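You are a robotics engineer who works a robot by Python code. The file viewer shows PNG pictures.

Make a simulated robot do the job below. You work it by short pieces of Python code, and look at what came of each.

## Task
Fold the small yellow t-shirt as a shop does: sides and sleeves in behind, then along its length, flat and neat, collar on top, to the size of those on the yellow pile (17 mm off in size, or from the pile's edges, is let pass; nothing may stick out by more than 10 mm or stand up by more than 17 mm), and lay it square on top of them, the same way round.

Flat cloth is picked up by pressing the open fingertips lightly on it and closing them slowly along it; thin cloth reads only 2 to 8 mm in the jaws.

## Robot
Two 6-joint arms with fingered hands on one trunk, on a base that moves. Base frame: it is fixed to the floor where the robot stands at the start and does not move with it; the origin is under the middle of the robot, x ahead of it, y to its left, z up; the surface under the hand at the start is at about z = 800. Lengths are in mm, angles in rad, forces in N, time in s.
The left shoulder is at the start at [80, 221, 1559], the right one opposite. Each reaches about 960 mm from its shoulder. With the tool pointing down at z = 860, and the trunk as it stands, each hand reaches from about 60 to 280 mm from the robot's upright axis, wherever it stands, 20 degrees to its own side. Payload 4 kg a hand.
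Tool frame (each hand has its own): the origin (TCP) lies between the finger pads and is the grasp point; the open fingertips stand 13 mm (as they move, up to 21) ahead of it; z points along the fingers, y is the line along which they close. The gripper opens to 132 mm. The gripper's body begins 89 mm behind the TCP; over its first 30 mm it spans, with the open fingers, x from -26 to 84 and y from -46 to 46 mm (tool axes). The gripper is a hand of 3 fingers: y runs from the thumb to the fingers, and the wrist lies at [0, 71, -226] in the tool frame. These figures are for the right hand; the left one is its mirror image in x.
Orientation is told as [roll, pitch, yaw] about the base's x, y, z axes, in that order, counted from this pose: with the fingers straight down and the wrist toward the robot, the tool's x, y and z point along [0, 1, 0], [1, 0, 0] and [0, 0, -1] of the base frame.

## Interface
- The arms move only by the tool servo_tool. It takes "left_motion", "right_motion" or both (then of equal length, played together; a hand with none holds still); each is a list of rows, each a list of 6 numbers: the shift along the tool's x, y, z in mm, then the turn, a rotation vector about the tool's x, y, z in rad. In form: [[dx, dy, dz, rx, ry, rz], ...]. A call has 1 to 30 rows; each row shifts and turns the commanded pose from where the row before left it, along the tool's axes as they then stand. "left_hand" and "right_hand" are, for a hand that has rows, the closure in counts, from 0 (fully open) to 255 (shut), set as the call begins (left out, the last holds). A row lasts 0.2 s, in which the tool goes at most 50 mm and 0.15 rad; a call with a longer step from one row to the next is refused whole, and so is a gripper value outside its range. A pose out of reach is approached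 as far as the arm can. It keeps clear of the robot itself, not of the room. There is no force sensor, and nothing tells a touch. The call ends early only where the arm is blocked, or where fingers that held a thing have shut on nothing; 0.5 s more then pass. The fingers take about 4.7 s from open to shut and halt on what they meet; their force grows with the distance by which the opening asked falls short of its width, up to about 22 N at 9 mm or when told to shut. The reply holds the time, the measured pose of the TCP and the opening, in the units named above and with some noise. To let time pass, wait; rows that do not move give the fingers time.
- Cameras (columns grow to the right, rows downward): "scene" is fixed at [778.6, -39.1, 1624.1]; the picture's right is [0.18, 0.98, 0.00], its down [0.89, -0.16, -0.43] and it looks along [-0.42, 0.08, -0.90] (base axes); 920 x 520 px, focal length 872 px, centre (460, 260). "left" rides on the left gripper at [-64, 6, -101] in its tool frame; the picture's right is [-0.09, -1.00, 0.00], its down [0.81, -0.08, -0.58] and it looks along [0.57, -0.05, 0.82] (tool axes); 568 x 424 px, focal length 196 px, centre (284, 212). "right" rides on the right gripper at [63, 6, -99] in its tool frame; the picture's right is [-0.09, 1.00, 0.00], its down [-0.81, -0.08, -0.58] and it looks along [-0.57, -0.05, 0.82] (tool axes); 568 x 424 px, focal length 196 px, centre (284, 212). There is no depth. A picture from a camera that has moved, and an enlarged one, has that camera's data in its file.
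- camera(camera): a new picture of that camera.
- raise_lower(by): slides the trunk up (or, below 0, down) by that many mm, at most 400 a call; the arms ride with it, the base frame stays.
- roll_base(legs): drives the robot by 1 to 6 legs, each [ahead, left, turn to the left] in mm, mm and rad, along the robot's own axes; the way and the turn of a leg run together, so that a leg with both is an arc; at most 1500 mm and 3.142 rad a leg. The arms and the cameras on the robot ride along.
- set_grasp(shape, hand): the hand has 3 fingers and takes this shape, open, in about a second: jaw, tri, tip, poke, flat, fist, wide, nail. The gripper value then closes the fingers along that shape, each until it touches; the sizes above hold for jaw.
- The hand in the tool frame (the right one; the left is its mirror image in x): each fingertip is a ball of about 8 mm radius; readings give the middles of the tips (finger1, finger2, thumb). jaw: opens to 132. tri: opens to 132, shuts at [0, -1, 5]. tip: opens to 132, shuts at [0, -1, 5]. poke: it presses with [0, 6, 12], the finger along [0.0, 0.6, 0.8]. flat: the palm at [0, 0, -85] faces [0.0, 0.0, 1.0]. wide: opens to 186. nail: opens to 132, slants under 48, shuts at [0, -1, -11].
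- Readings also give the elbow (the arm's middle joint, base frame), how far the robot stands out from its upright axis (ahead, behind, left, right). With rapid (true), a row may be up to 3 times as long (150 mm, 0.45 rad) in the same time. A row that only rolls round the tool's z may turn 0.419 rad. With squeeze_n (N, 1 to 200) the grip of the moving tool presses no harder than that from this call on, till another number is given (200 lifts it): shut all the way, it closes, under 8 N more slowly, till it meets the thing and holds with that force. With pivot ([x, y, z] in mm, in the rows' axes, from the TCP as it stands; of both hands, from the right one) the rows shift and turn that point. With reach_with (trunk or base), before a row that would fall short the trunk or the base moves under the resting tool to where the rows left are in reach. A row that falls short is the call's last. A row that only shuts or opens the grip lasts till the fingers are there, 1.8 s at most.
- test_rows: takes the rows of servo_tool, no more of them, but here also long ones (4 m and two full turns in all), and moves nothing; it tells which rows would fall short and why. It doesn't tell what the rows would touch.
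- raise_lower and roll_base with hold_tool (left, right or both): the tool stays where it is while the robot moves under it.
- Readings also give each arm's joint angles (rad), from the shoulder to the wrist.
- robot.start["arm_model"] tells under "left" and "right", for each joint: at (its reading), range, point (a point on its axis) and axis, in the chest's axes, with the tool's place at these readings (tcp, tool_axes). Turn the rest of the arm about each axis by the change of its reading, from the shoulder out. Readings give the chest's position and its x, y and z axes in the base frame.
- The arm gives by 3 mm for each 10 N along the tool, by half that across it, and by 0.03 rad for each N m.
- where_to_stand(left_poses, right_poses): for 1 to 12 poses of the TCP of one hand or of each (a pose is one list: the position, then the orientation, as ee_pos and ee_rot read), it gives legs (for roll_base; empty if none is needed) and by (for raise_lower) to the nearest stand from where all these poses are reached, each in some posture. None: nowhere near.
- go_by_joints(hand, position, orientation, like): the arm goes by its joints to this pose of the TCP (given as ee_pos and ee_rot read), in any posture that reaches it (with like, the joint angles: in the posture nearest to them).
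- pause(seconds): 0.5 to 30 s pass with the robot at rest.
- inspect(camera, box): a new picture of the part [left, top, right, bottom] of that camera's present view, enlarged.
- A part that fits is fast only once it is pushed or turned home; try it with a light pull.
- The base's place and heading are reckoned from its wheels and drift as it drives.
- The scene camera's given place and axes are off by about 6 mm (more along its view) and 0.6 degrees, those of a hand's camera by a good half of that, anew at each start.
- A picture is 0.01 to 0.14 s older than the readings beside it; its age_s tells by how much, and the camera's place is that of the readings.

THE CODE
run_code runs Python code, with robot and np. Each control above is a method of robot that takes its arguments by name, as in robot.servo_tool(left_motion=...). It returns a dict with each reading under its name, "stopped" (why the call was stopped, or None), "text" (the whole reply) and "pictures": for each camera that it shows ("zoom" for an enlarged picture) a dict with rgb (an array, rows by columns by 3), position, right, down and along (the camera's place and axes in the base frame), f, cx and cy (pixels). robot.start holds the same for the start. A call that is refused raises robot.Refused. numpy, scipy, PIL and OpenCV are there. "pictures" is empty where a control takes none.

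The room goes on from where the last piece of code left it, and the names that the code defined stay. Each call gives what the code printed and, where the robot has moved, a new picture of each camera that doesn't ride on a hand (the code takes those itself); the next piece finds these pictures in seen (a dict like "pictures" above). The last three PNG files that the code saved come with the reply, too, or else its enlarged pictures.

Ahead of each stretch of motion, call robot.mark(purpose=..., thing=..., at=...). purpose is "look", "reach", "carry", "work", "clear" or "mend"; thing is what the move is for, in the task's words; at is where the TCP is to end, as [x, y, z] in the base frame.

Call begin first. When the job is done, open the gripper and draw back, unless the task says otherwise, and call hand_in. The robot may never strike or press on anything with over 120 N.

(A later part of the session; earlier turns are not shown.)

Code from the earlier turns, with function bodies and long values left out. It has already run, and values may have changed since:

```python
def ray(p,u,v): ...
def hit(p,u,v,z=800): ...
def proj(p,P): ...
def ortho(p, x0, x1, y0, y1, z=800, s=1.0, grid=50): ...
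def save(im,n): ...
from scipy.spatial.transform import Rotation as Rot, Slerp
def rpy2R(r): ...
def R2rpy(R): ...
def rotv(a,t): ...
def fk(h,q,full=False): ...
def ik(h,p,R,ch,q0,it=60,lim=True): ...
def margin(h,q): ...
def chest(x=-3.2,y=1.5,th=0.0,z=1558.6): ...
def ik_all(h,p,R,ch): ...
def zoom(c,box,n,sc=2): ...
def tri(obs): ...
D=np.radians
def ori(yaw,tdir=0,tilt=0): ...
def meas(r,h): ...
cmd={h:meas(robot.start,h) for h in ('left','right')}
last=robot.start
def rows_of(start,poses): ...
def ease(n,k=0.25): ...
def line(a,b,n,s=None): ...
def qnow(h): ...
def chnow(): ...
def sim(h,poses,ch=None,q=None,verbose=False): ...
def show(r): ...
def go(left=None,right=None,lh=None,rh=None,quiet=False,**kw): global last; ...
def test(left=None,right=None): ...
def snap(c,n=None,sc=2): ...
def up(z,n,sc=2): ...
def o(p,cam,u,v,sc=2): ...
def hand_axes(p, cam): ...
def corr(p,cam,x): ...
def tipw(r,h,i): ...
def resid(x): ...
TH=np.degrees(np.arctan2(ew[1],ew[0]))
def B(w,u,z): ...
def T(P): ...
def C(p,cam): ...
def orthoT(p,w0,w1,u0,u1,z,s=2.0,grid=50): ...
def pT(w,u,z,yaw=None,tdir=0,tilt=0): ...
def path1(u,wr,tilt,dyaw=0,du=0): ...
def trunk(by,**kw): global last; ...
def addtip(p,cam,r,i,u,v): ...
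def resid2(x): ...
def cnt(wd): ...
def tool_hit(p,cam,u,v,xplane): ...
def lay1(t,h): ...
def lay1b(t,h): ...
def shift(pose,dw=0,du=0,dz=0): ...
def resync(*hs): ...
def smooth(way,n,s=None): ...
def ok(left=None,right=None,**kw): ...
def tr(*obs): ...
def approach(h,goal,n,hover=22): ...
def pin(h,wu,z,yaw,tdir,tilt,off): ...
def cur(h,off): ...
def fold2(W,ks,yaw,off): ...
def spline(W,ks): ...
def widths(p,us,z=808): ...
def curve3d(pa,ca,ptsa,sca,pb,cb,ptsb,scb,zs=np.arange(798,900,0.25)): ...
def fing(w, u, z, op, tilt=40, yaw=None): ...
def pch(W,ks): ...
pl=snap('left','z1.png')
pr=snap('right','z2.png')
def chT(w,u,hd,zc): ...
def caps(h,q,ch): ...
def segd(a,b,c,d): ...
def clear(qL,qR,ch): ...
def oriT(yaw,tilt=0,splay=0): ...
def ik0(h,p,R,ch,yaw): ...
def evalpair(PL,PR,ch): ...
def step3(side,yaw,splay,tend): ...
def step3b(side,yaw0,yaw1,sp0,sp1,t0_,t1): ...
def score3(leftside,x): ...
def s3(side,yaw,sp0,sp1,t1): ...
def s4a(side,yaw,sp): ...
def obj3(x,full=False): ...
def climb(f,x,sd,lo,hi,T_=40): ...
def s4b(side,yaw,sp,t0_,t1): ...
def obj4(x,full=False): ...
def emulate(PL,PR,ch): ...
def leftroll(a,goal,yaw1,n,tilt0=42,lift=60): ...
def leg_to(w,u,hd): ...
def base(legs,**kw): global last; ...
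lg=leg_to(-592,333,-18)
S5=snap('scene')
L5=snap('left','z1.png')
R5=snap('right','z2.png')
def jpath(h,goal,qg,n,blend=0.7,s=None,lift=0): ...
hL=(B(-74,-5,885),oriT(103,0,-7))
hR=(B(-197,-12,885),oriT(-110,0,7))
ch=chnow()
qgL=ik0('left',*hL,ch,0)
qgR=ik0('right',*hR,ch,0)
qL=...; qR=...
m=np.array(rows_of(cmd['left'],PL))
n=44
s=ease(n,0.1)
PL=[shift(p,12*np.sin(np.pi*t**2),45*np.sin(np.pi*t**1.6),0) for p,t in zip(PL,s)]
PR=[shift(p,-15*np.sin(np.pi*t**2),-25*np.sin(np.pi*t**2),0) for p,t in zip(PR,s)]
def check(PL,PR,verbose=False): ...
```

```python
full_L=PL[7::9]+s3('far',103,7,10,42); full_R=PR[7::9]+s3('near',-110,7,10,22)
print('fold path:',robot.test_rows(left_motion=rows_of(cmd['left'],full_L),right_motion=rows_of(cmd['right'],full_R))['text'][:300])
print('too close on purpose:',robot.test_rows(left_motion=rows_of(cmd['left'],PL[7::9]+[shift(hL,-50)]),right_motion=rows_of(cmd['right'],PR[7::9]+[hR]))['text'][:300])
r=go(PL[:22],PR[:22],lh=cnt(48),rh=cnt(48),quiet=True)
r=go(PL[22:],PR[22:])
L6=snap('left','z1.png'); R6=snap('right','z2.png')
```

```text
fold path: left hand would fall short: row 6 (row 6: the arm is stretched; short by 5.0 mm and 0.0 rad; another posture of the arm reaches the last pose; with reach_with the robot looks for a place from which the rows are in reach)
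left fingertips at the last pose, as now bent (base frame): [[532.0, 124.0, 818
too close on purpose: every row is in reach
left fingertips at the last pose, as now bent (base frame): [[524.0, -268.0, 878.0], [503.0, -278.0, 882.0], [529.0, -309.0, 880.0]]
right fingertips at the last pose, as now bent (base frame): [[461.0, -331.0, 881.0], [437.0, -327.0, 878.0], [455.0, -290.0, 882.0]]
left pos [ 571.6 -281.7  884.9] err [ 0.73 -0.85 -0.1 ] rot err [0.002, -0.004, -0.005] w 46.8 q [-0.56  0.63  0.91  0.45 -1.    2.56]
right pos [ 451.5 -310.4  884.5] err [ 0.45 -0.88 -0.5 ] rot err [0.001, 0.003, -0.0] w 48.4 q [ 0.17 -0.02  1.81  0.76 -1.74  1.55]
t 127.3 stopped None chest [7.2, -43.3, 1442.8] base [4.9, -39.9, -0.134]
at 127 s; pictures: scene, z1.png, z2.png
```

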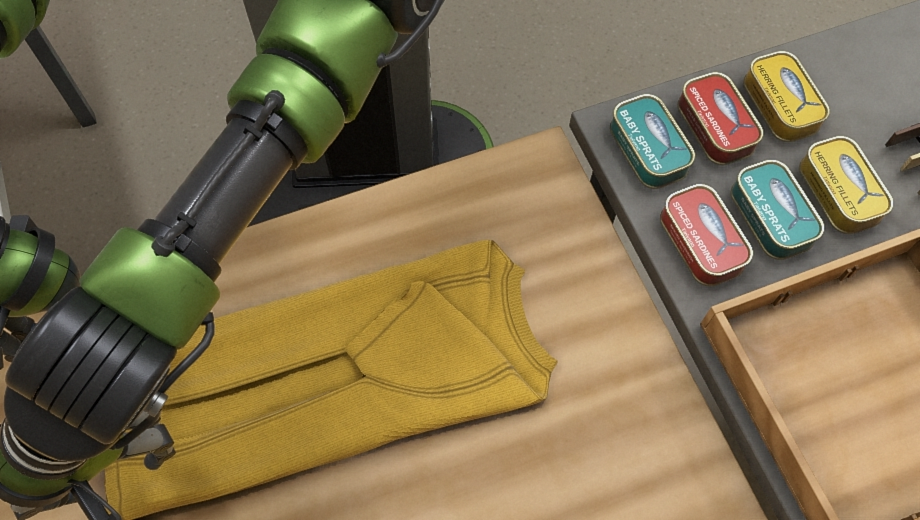

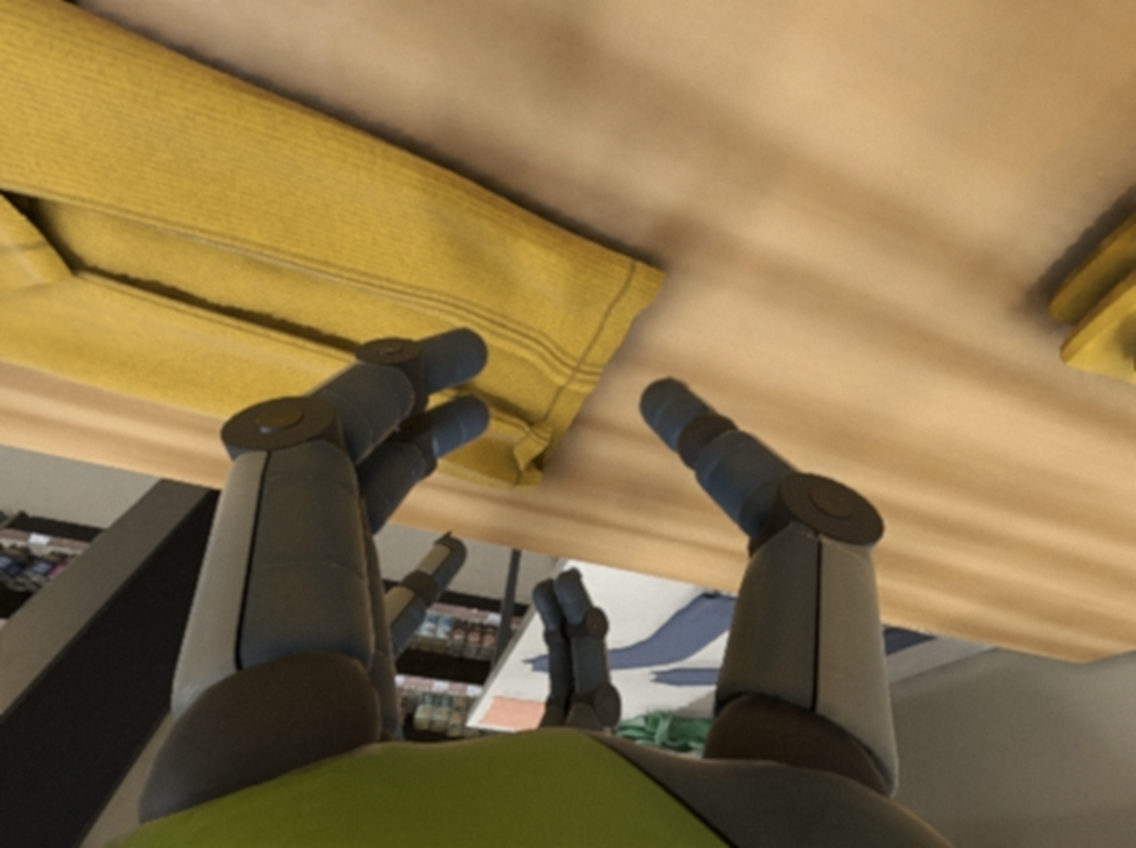

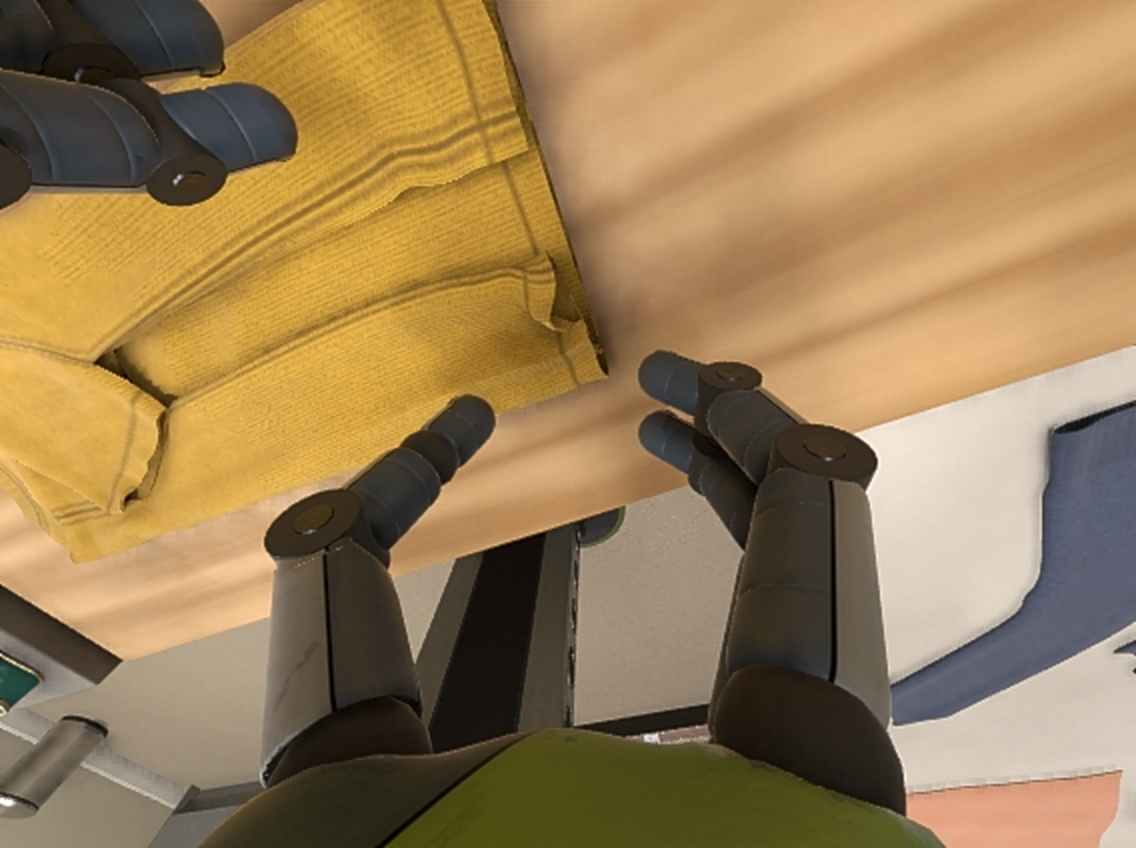

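```python
print('far corner',T(hit(C(L6,'left'),666/2,272/2,807)),'flap2 corner',T(hit(C(L6,'left'),590/2,392/2,808)),tr((L6,'left',590,392),(R6,'right',527,151)))
print('near corner',T(hit(C(R6,'right'),606/2,378/2,806)),tr((L6,'left',541,484),(R6,'right',606,378)))
print('arch top',tr((L6,'left',514,452),(R6,'right',530,315)))
im1=orthoT(C(L6,'left'),-240,-20,-80,100,808,s=3.5,grid=20); im2=orthoT(C(R6,'right'),-240,-20,-80,100,808,s=3.5,grid=20)
save(np.hstack([im1,im2]),'o1.png')
```

```text
far corner [-49.57 -40.89 807.  ] flap2 corner [-120.91  -31.78  808.  ] (array([-117.2,  -29.8,  813.7]), array([0.6, 0.6]))
near corner [-219.3   -20.35  806.  ] (array([-219.1,  -24.5,  799.6]), array([5.4, 5.4]))
arch top (array([-172.9,   -1.9,  816.1]), array([0.2, 0.2]))
at 127 s; pictures: o1.png
```

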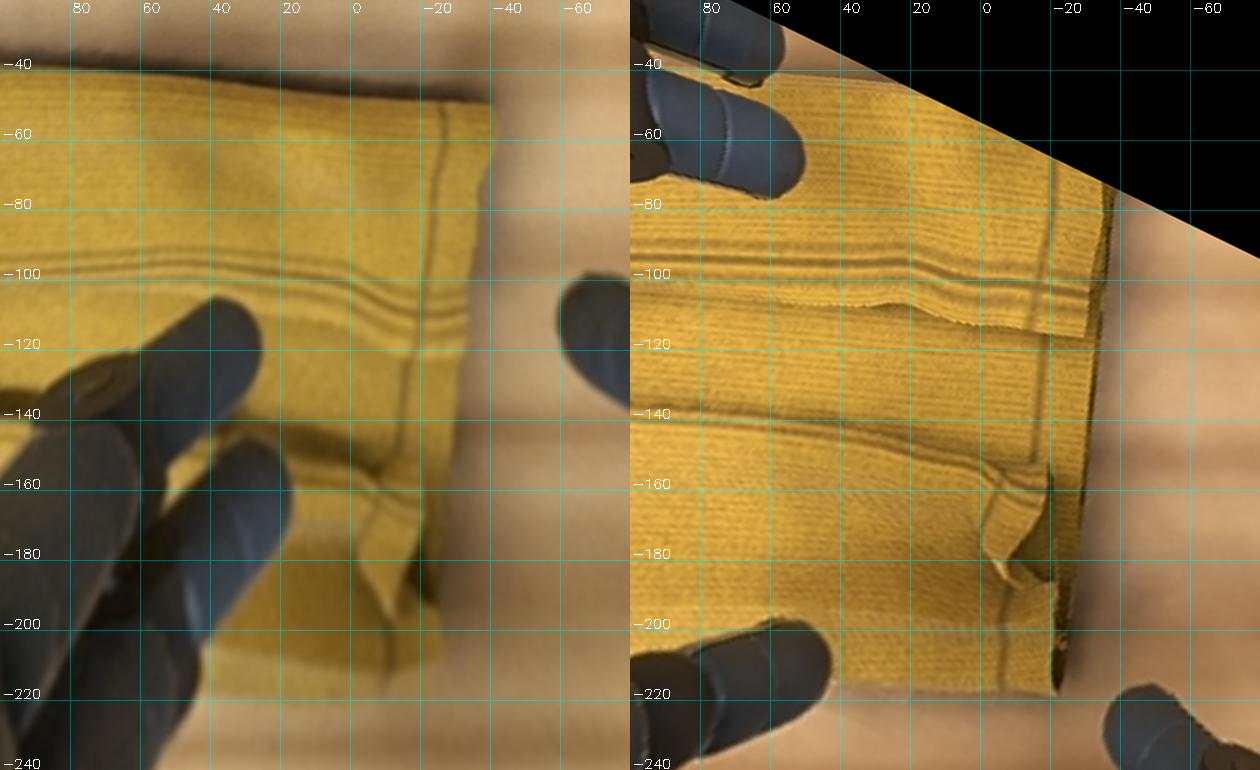

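```python
r=trunk(-30)
gL=(B(-71,-14,815),oriT(102,-5.3,-7)); gR=(B(-194,-4,815),oriT(-105,-3.5,7))
PL=approach('left',shift(gL,0,0,5),7)+[shift(gL,0,0,2),gL]; PR=approach('right',shift(gR,0,0,5),7)+[shift(gR,0,0,2),gR]
check(PL,PR,True)
ch=chnow(); print(evalpair(s3('far',102,7,10,42),s3('near',-105,7,10,22),ch))
if ok(PL,PR):
    r=go(PL,PR)
    za=zoom('right',[170,100,400,272],'z1.png'); zb=zoom('left',[170,100,400,272],'z2.png')
```

```text
left pos [ 570.9 -281.9  855.4] err [ 0.03 -1.05  0.4 ] rot err [0.004, -0.003, 0.002] w 46.8 q [-0.56  0.63  0.91  0.44 -1.    2.57]
right pos [ 450.5 -310.7  854.6] err [-0.55 -1.18 -0.4 ] rot err [0.003, 0.002, -0.0] w 48.4 q [ 0.18 -0.02  1.81  0.76 -1.74  1.55]
t 128.4 stopped None chest [6.7, -43.1, 1413.0] base [4.9, -39.9, -0.134]
clear [23, 21, 19, 18, 17, 16, 16, 16, 16] margin 0.26 step 0.1 bad []
(np.float64(19.458258052378973), np.float64(0.15462394667434087), [19, 34, 40, 36])
left pos [ 576.7 -292.2  817.7] err [ 1.29 -3.02  2.7 ] rot err [-0.007, -0.004, -0.005] w 47.1 q [-0.58  0.85  0.39  0.47 -0.79  2.45]
right pos [ 452.7 -302.4  817.5] err [ 0.11 -1.28  2.5 ] rot err [-0.011, 0.0, -0.001] w 48.5 q [ 0.17  0.01  1.67  0.79 -1.72  1.42]
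t 130.8 stopped None chest [5.4, -42.9, 1413.1] base [4.9, -39.9, -0.134]
at 131 s; pictures: scene, z1.png, z2.png
```

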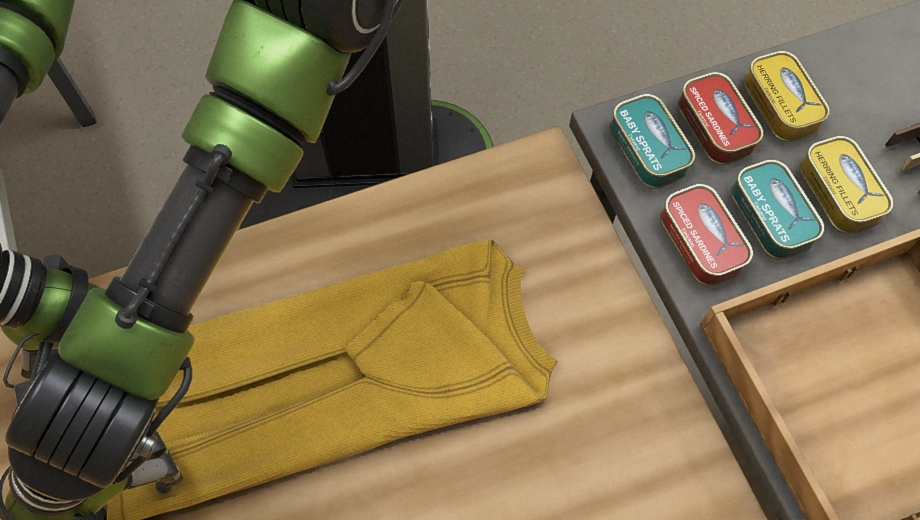

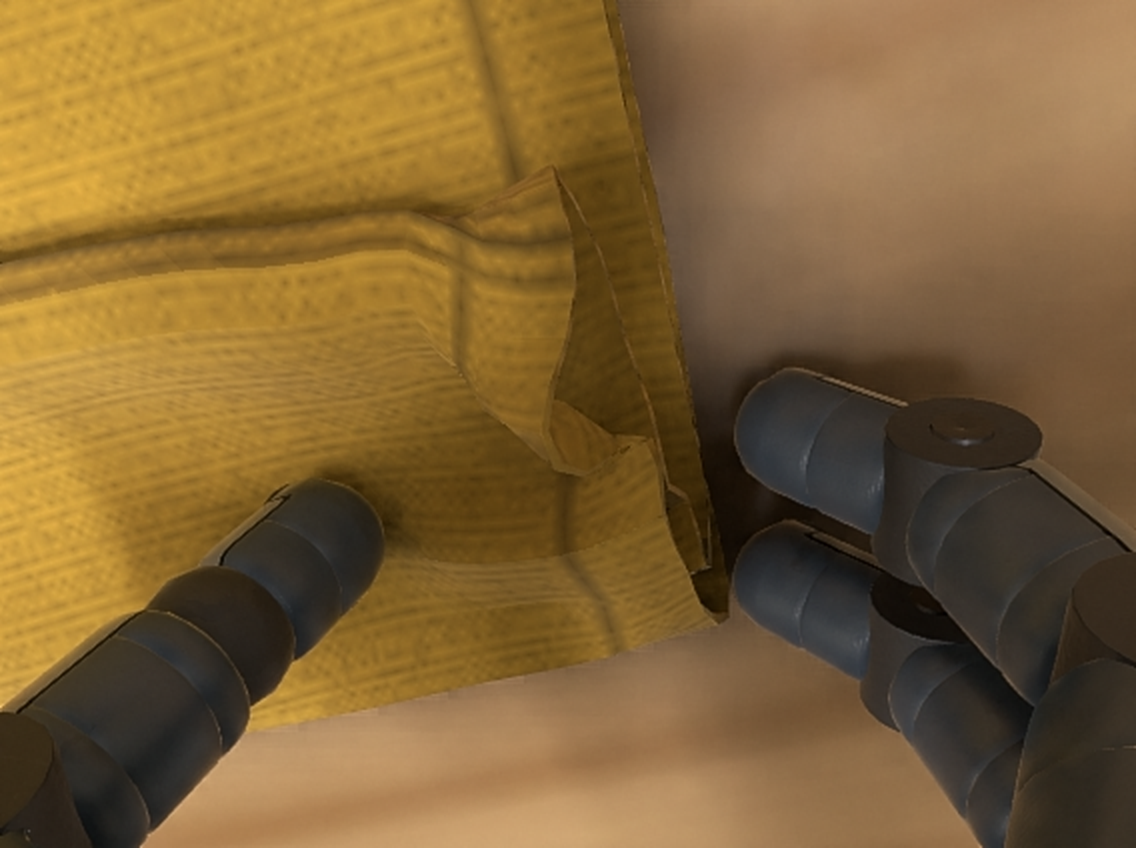

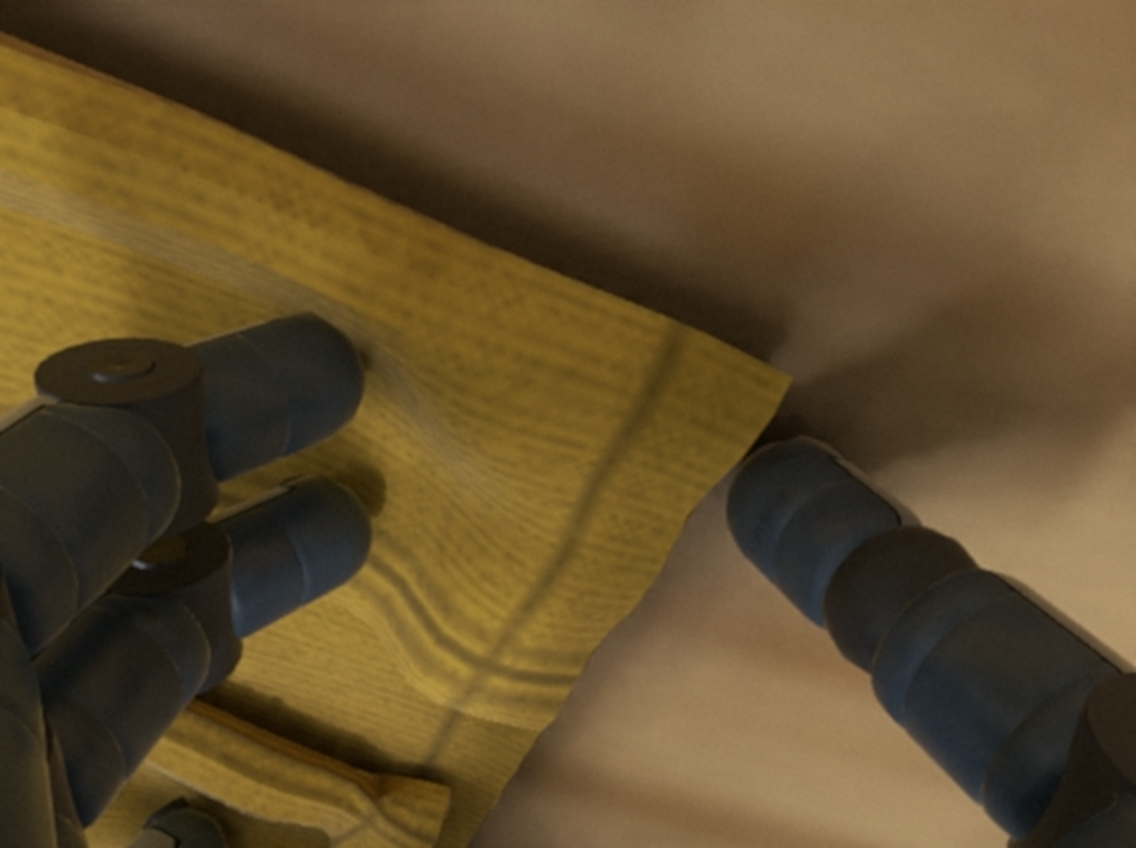

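```python
robot.mark(purpose='work',thing='yellow t-shirt, pinch the hem corners',at=[float(v) for v in gL[0]])
ts=np.minimum(1,np.arange(1,10)/8)
PL=[(B(-71-3.5*t,-14+16*t,815+0.5*t),oriT(102,-5.3-3*t,-7)) for t in ts]; PR=[(B(-194+4*t,-4+16*t,815+0.5*t),oriT(-105,-3.5-3*t,7)) for t in ts]
check(PL,PR,True)
r=go(PL,PR,lh=255,rh=255,squeeze_n=15)
print(r['left_fingertips'],r['right_fingertips'])
za=zoom('right',[170,100,400,272],'z1.png'); zb=zoom('left',[170,100,400,272],'z2.png')
```

```text
clear [16, 15, 14, 13, 13, 12, 11, 10, 10] margin 0.29 step 0.02 bad []
left pos [ 569.9 -276.   817.7] err [ 0.76 -1.95  2.2 ] rot err [-0.002, -0.003, -0.004] w 0.0 q [-0.58  0.79  0.52  0.38 -0.89  2.53]
right pos [ 455.  -287.2  820.1] err [ 1.31 -2.54  4.6 ] rot err [-0.014, 0.001, -0.001] w 7.8 q [ 0.16  0.02  1.65  0.83 -1.72  1.45]
t 133.4 stopped None chest [5.1, -42.7, 1413.0] base [4.9, -39.9, -0.134]
[[-11.5, 8.1, 5.5], [12.2, 5.1, 6.0], [0.1, -11.9, 4.0]] [[12.0, 7.3, 7.4], [-11.8, 41.5, 3.8], [0.6, -4.3, 5.0]]
at 134 s; pictures: scene, z1.png, z2.png
```

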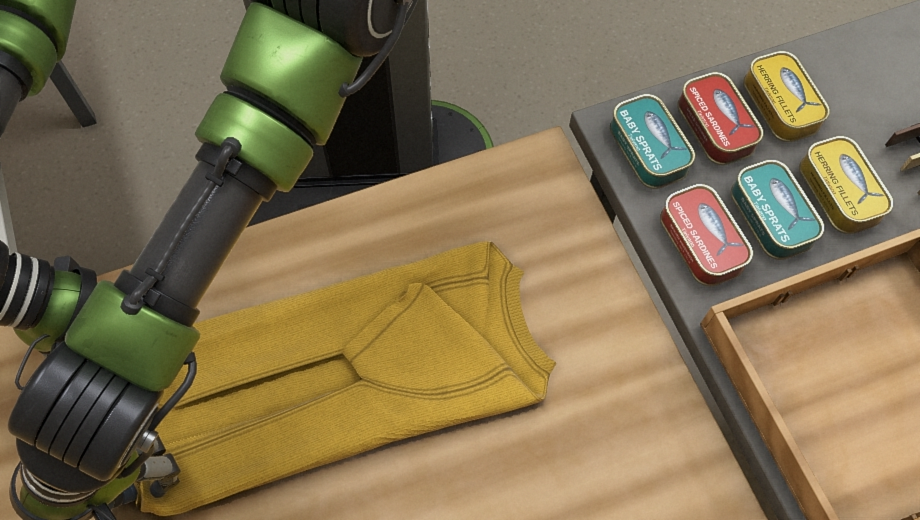

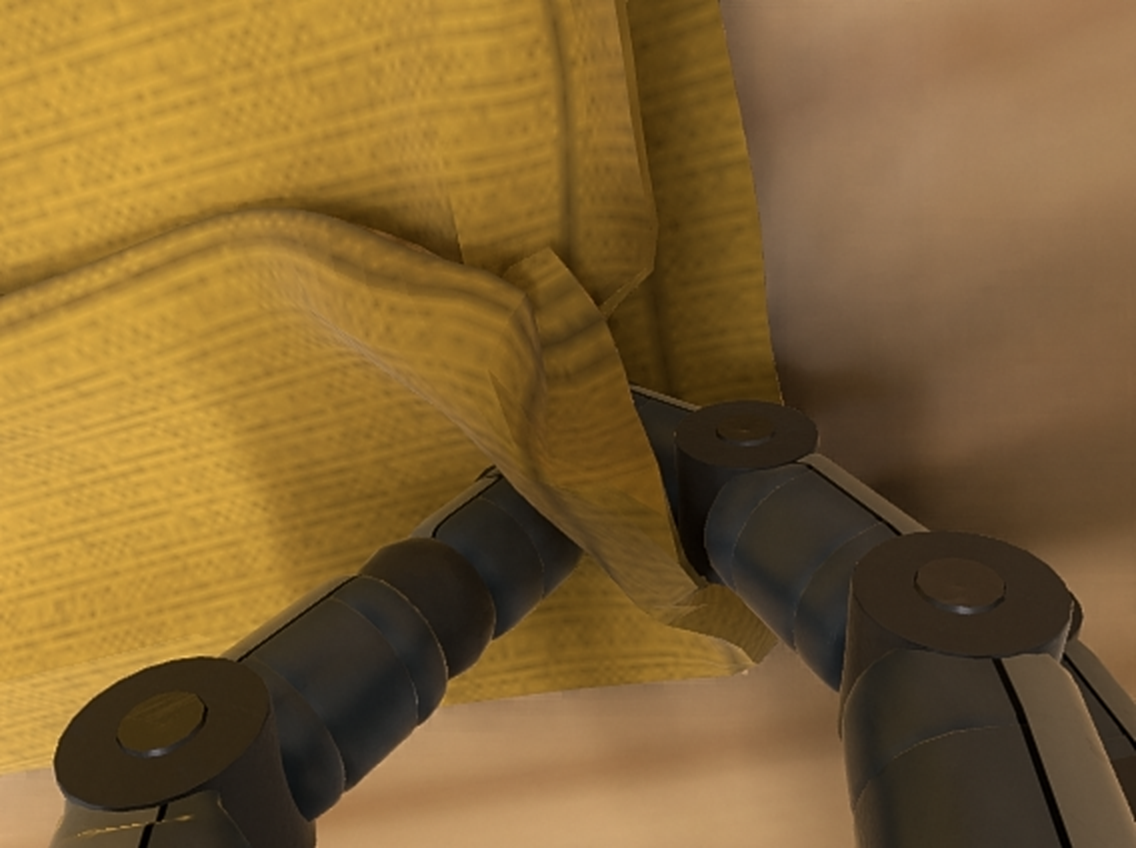

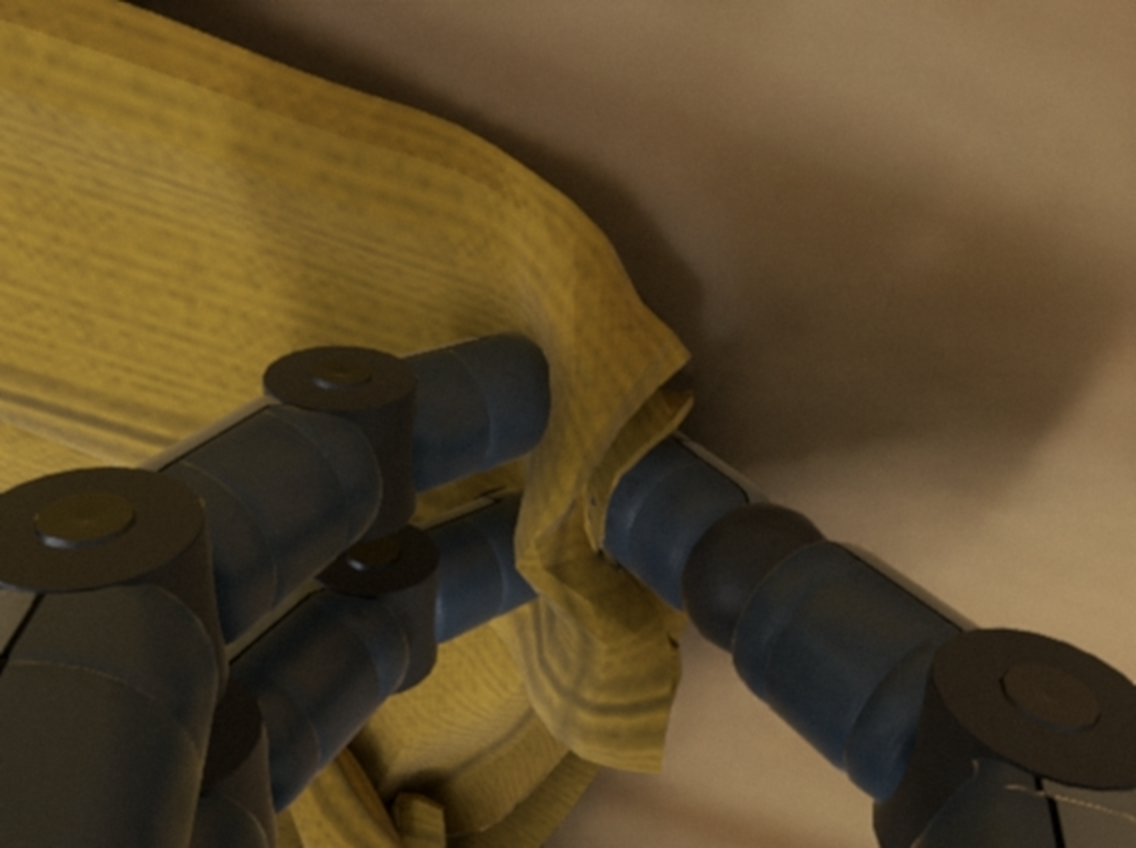

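```python
robot.mark(purpose='work',thing='yellow t-shirt, fold along its length, hem onto the collar end',at=[float(v) for v in B(-50,370,838)])
s=ease(7)
PL=[(B(-74.5+2*t,2+8*t,815.5+48*t),oriT(102,-8.3*(1-t),-7-2*t)) for t in s]; PR=[(B(-190-2*t,12+8*t,815.5+48*t),oriT(-105,-6.5*(1-t),7+2*t)) for t in s]
check(PL,PR,True)
r=go(PL,PR,lh=255,rh=255)
print(r['left_fingertips'],r['right_fingertips'])
za=snap('right','z1.png'); zb=snap('left','z2.png')
```

```text
clear [11, 13, 15, 17, 19, 20, 21] margin 0.27 step 0.1 bad []
left pos [ 569.8 -267.4  863.9] err [ 0.11 -1.57  0.4 ] rot err [0.004, -0.003, 0.0] w 0.0 q [-0.53  0.61  0.97  0.48 -1.08  2.56]
right pos [ 451.  -277.8  863.3] err [ 0.7  -0.66 -0.2 ] rot err [0.004, 0.007, 0.001] w 0.3 q [ 0.1  -0.04  1.86  0.77 -1.74  1.54]
t 135.8 stopped None chest [7.2, -43.1, 1412.9] base [4.9, -39.9, -0.134]
[[-12.2, 8.3, 5.8], [12.2, 5.1, 6.0], [0.1, -11.9, 4.0]] [[12.3, 7.4, 8.0], [-11.4, 23.6, 3.9], [0.5, -0.4, 2.6]]
at 136 s; pictures: scene, z1.png, z2.png
```

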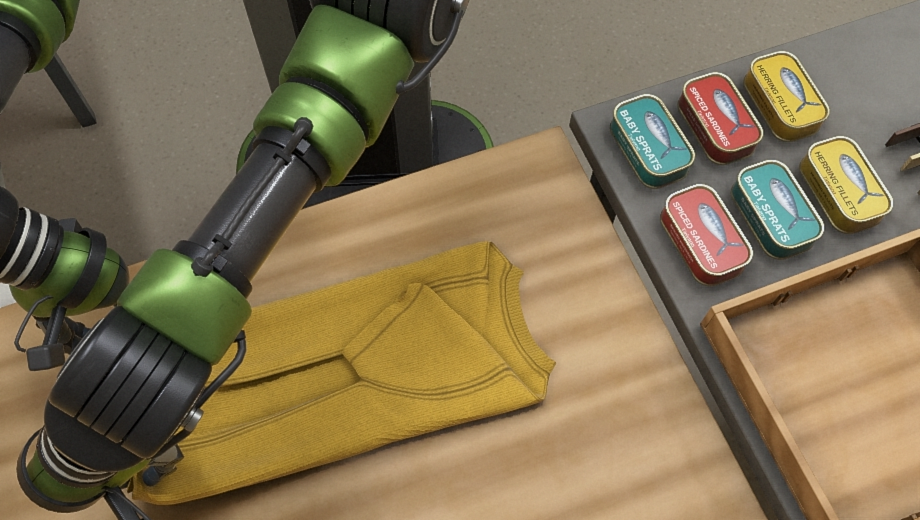

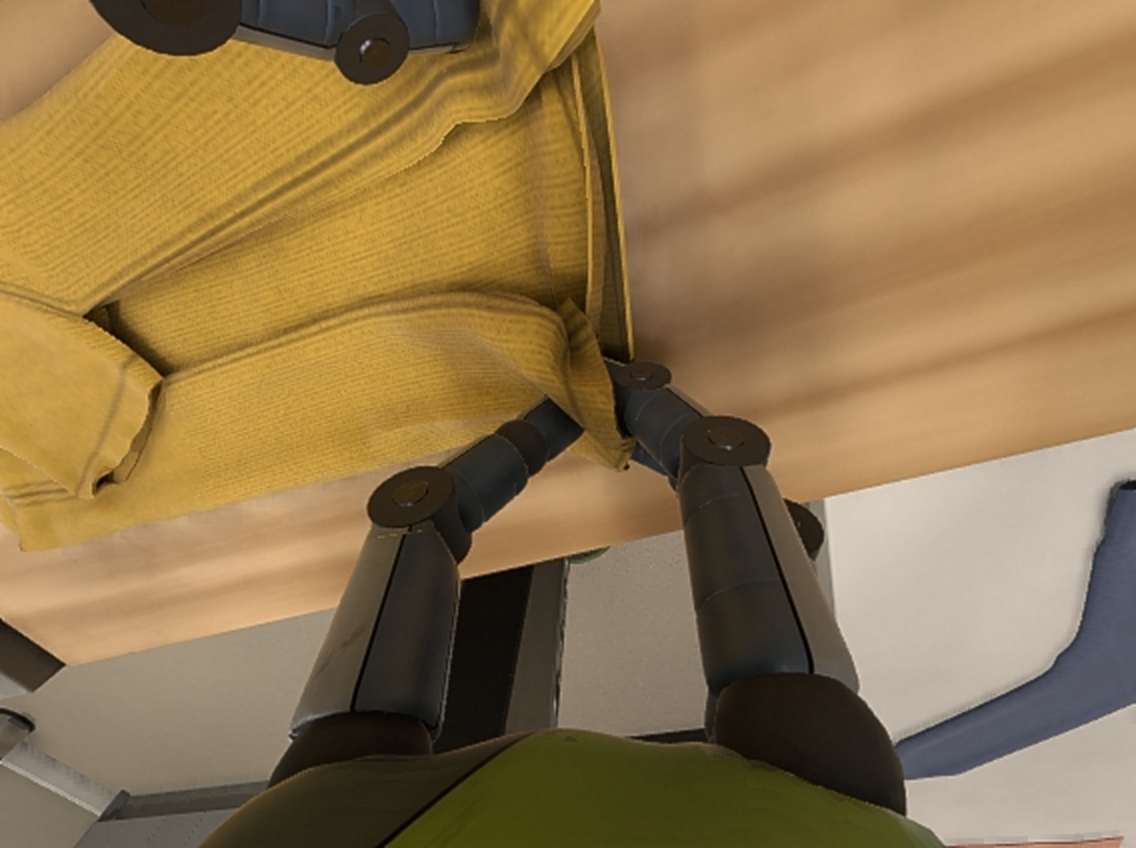

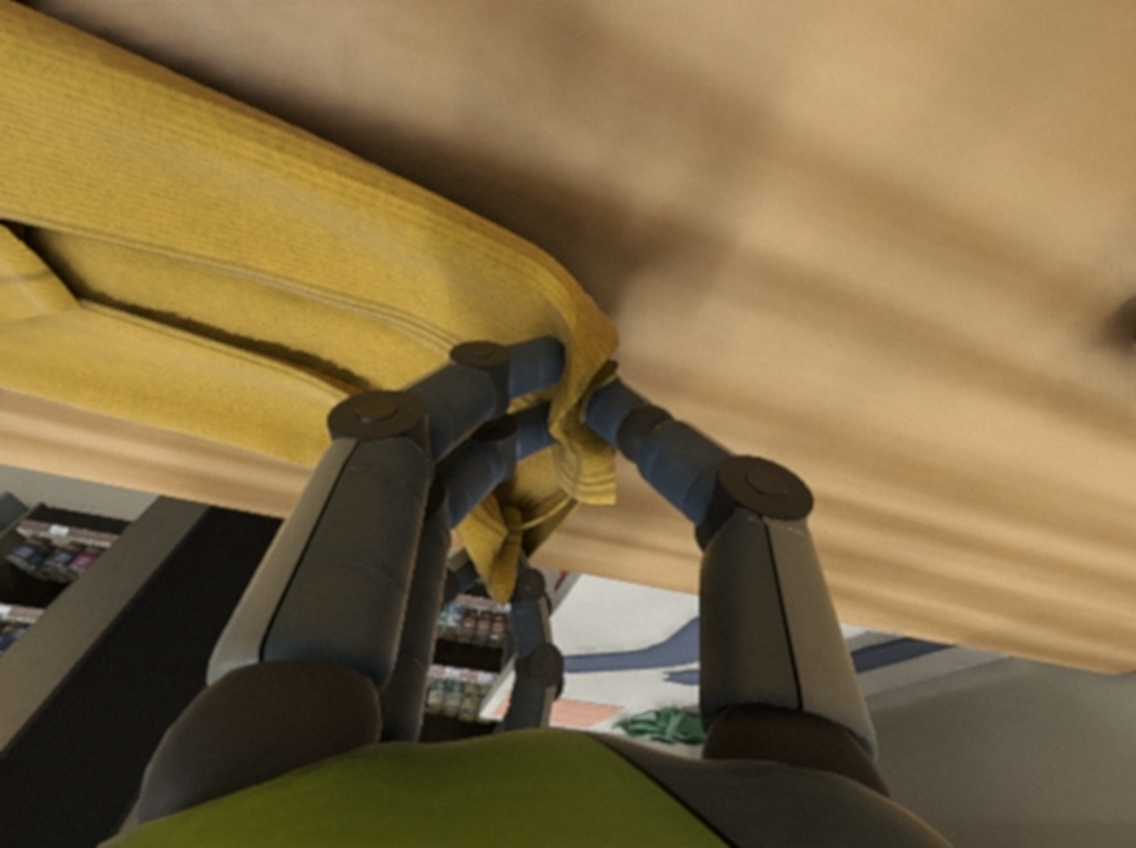

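```python
import inspect as _i
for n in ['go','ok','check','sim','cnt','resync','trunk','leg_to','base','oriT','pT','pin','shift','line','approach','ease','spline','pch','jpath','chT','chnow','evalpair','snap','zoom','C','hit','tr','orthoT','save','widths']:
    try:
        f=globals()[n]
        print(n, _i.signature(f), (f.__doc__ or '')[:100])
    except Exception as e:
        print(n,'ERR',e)
print(cmd)
p=snap('scene','s.png')
pl=snap('left','l.png')
pr=snap('right','r.png')
```

```text
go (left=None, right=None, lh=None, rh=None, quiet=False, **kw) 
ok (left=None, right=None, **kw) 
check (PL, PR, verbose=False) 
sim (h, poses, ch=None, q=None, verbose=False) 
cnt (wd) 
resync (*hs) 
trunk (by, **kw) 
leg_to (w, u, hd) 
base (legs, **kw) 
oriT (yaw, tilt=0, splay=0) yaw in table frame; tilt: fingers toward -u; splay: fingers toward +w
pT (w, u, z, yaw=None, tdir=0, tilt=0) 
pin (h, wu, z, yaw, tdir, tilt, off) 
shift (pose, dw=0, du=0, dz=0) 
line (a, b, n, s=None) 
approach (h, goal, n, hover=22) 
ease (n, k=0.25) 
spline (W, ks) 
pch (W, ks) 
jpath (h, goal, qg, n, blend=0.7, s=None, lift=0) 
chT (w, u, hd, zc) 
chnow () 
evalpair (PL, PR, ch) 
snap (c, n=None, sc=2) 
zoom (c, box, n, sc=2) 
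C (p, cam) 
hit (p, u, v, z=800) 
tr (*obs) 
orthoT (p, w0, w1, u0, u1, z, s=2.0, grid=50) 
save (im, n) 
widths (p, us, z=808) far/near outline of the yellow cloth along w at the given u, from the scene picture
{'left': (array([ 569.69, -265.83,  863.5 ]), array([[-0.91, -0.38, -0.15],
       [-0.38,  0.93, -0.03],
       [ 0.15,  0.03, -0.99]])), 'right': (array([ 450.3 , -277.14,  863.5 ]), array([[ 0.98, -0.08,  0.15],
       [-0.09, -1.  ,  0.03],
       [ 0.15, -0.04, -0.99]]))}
at 136 s; pictures: s.png, l.png, r.png
```

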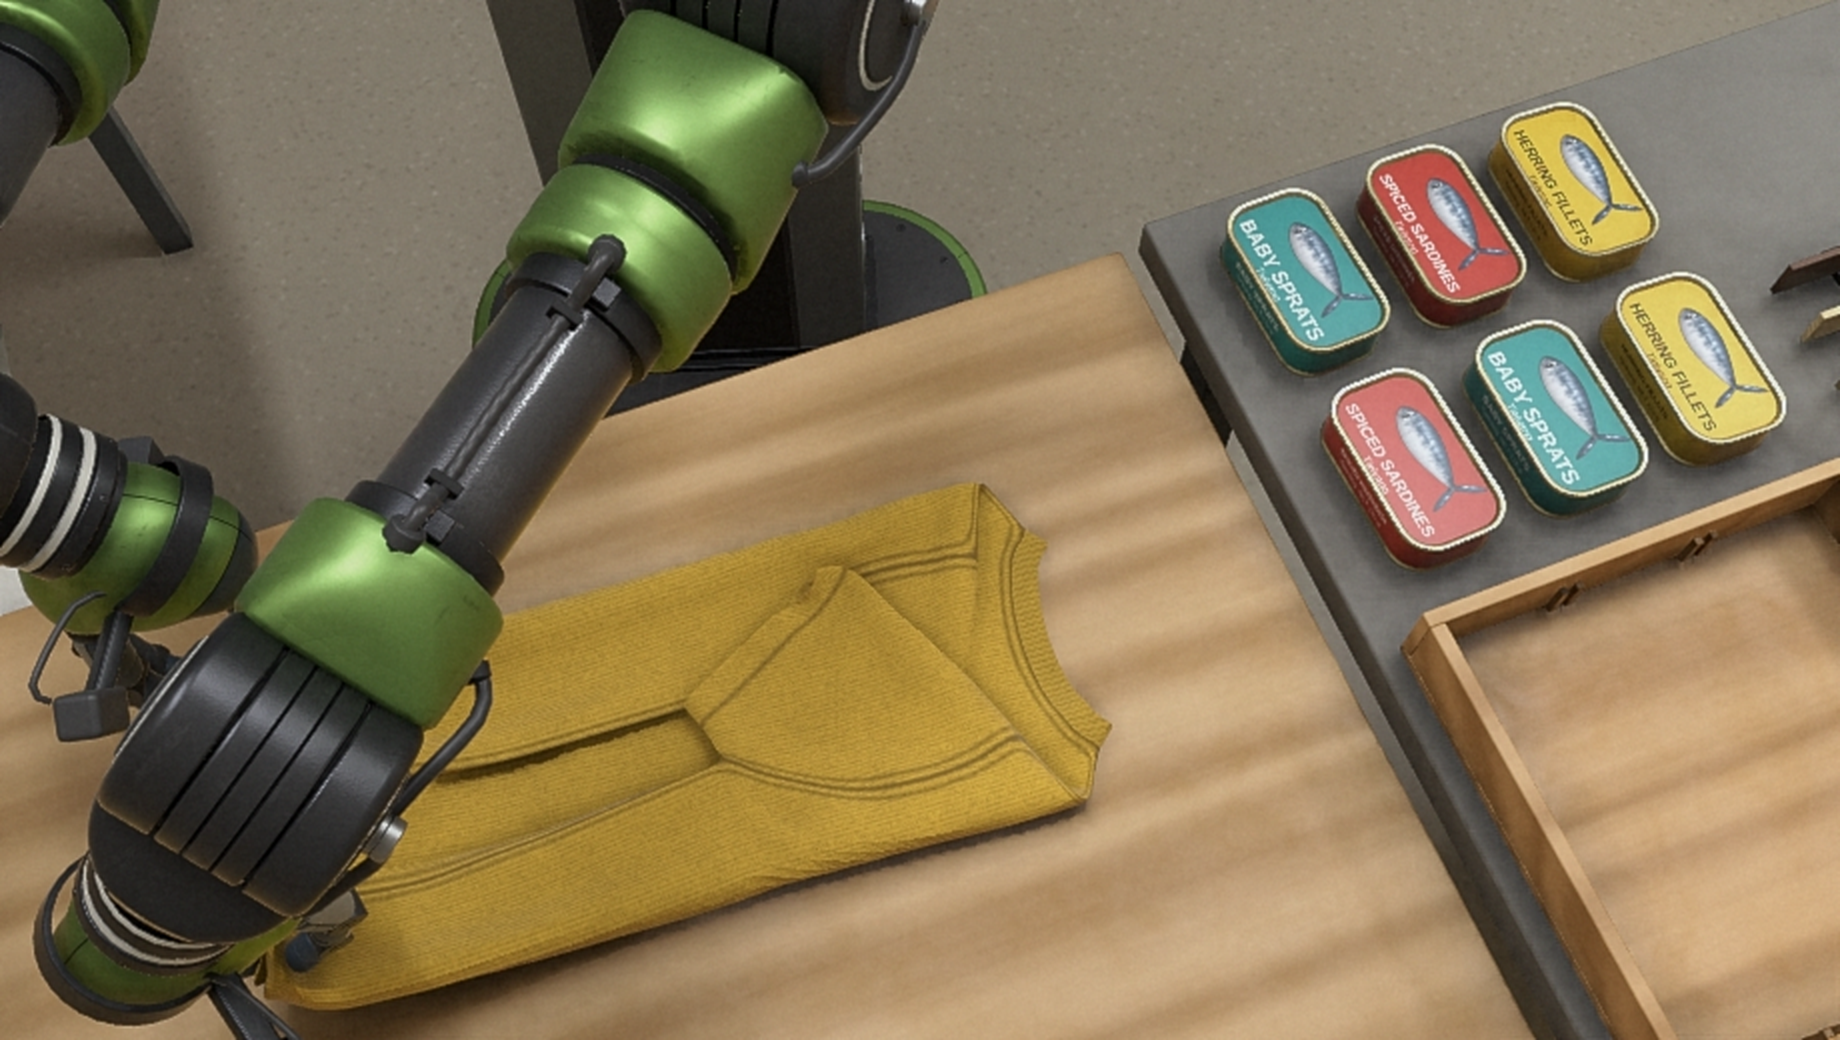

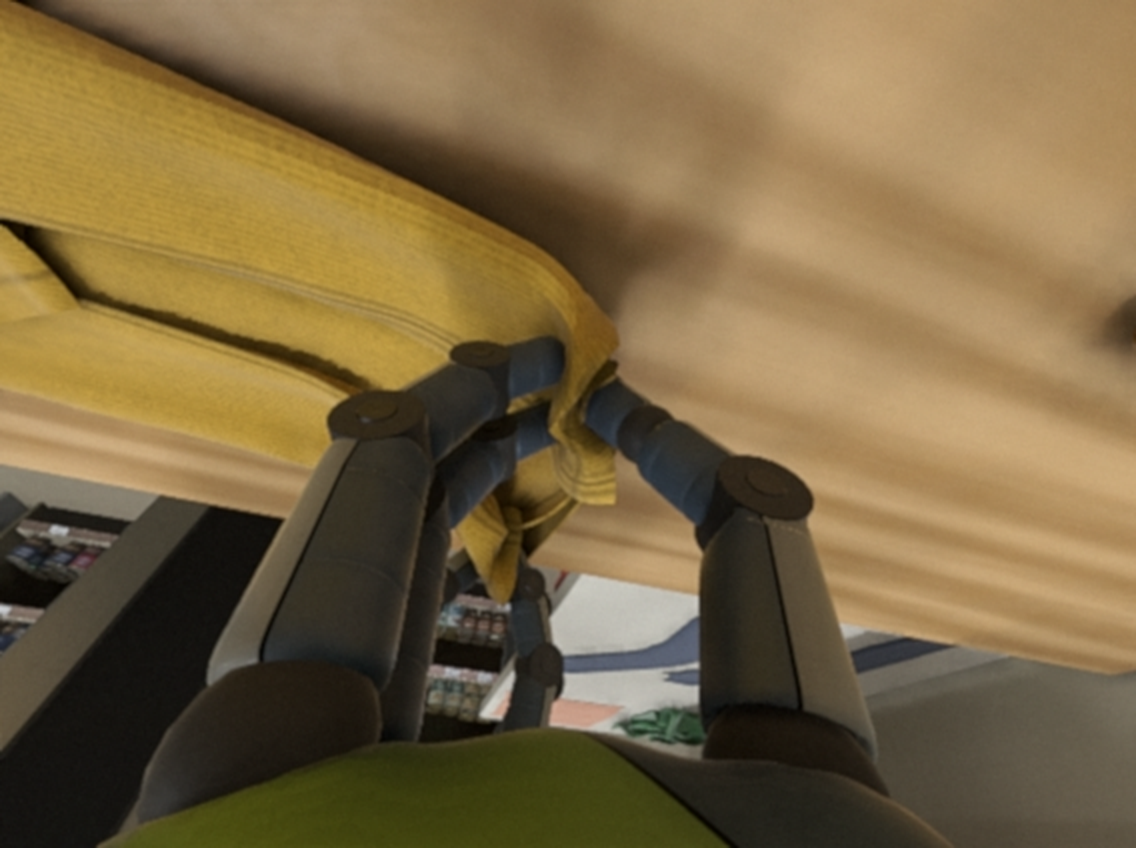

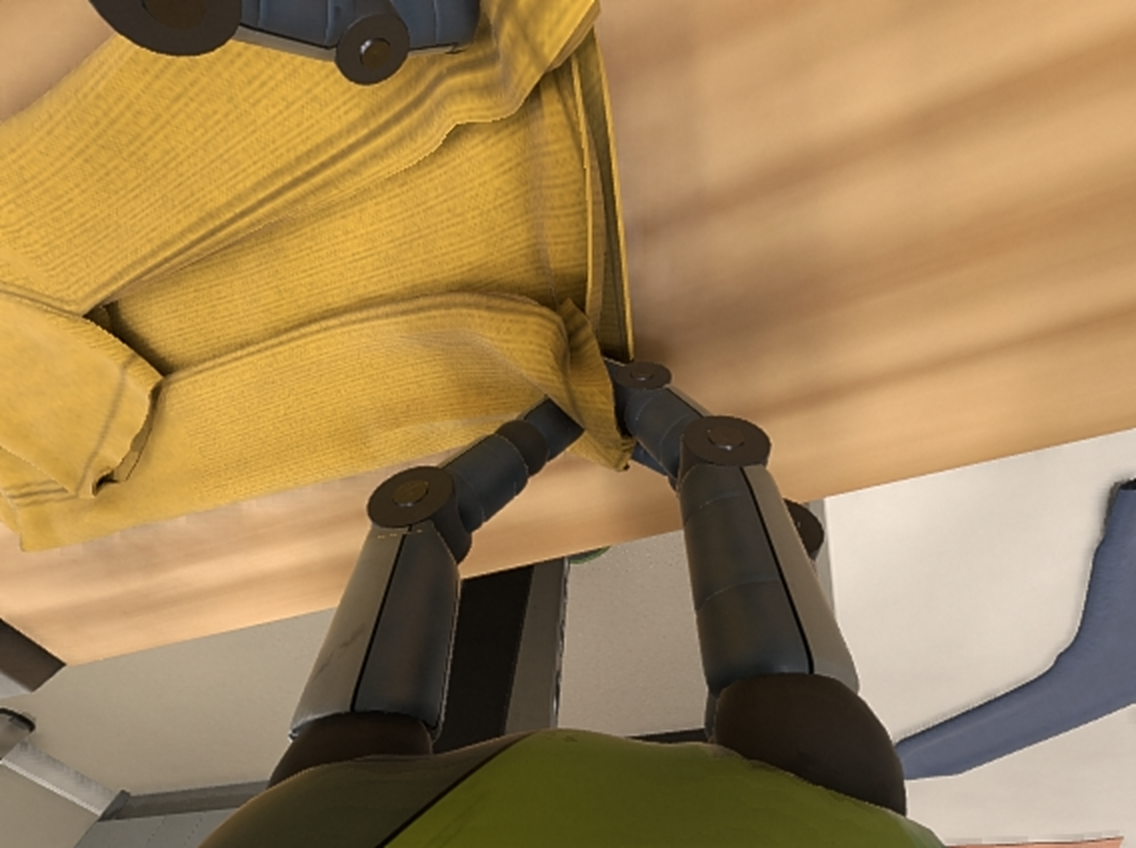

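```python
import dis
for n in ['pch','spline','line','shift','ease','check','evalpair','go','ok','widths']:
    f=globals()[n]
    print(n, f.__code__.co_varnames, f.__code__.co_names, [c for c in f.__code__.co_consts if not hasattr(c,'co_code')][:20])
im=orthoT(C(p,'scene'),-260,60,-60,460,808,2.5,50)
save(im,'o.png')
print(widths(p,[150,180,200,230,260,300,330,360]))
print({k:v for k,v in last.items() if k not in('pictures','text')})
```

```text
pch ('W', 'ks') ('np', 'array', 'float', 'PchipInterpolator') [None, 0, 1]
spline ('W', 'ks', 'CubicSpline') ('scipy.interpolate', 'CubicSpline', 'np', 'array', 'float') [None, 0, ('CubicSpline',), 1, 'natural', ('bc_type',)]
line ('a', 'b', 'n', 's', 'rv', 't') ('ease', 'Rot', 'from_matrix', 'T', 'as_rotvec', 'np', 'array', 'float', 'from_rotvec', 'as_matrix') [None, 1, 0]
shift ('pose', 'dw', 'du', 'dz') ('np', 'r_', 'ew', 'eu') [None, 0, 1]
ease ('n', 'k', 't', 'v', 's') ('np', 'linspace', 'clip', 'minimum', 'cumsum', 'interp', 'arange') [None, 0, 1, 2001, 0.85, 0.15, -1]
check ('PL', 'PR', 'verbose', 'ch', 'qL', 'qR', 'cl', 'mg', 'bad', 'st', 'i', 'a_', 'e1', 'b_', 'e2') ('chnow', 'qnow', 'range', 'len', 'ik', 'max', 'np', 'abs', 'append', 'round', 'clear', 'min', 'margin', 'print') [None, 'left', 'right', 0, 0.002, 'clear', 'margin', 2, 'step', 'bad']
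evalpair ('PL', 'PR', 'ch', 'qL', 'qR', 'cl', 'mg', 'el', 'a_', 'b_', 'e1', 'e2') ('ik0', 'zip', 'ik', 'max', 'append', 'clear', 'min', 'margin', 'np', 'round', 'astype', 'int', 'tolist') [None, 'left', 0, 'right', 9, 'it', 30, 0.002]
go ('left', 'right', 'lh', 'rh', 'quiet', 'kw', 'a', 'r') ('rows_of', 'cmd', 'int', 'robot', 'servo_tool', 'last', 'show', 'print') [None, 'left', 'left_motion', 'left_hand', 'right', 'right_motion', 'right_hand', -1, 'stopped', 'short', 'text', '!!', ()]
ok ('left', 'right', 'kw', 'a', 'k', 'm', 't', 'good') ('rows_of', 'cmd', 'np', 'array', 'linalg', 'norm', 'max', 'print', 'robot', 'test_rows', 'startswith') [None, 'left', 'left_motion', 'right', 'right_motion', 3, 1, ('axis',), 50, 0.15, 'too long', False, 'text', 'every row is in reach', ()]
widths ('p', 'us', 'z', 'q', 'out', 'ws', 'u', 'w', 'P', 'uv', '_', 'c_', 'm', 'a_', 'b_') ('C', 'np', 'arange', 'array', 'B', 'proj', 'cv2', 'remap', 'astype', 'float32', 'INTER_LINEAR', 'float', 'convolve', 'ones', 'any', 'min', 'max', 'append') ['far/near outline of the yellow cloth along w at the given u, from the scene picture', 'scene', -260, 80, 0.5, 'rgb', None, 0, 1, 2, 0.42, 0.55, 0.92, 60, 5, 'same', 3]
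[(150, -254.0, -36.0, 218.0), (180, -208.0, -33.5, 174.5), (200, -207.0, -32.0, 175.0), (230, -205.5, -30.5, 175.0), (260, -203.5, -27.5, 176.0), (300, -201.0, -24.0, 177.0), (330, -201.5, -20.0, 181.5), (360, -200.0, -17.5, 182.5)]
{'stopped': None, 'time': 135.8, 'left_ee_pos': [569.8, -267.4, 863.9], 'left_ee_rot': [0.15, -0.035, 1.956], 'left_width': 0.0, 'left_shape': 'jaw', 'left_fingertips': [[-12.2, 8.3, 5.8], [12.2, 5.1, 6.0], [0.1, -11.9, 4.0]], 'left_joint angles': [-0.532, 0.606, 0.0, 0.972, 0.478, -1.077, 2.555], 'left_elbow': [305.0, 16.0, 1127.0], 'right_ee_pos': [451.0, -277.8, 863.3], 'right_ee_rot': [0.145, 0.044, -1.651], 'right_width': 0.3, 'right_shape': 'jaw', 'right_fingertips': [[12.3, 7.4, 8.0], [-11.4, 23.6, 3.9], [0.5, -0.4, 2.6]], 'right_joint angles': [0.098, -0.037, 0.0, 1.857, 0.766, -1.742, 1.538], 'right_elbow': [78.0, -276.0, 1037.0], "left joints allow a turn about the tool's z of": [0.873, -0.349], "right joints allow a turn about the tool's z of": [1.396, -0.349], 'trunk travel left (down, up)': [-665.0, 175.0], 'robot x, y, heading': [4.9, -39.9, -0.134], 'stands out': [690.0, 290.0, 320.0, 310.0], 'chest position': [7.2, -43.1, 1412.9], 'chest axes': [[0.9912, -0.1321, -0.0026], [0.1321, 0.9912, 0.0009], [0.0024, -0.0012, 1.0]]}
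at 136 s; pictures: o.png
```

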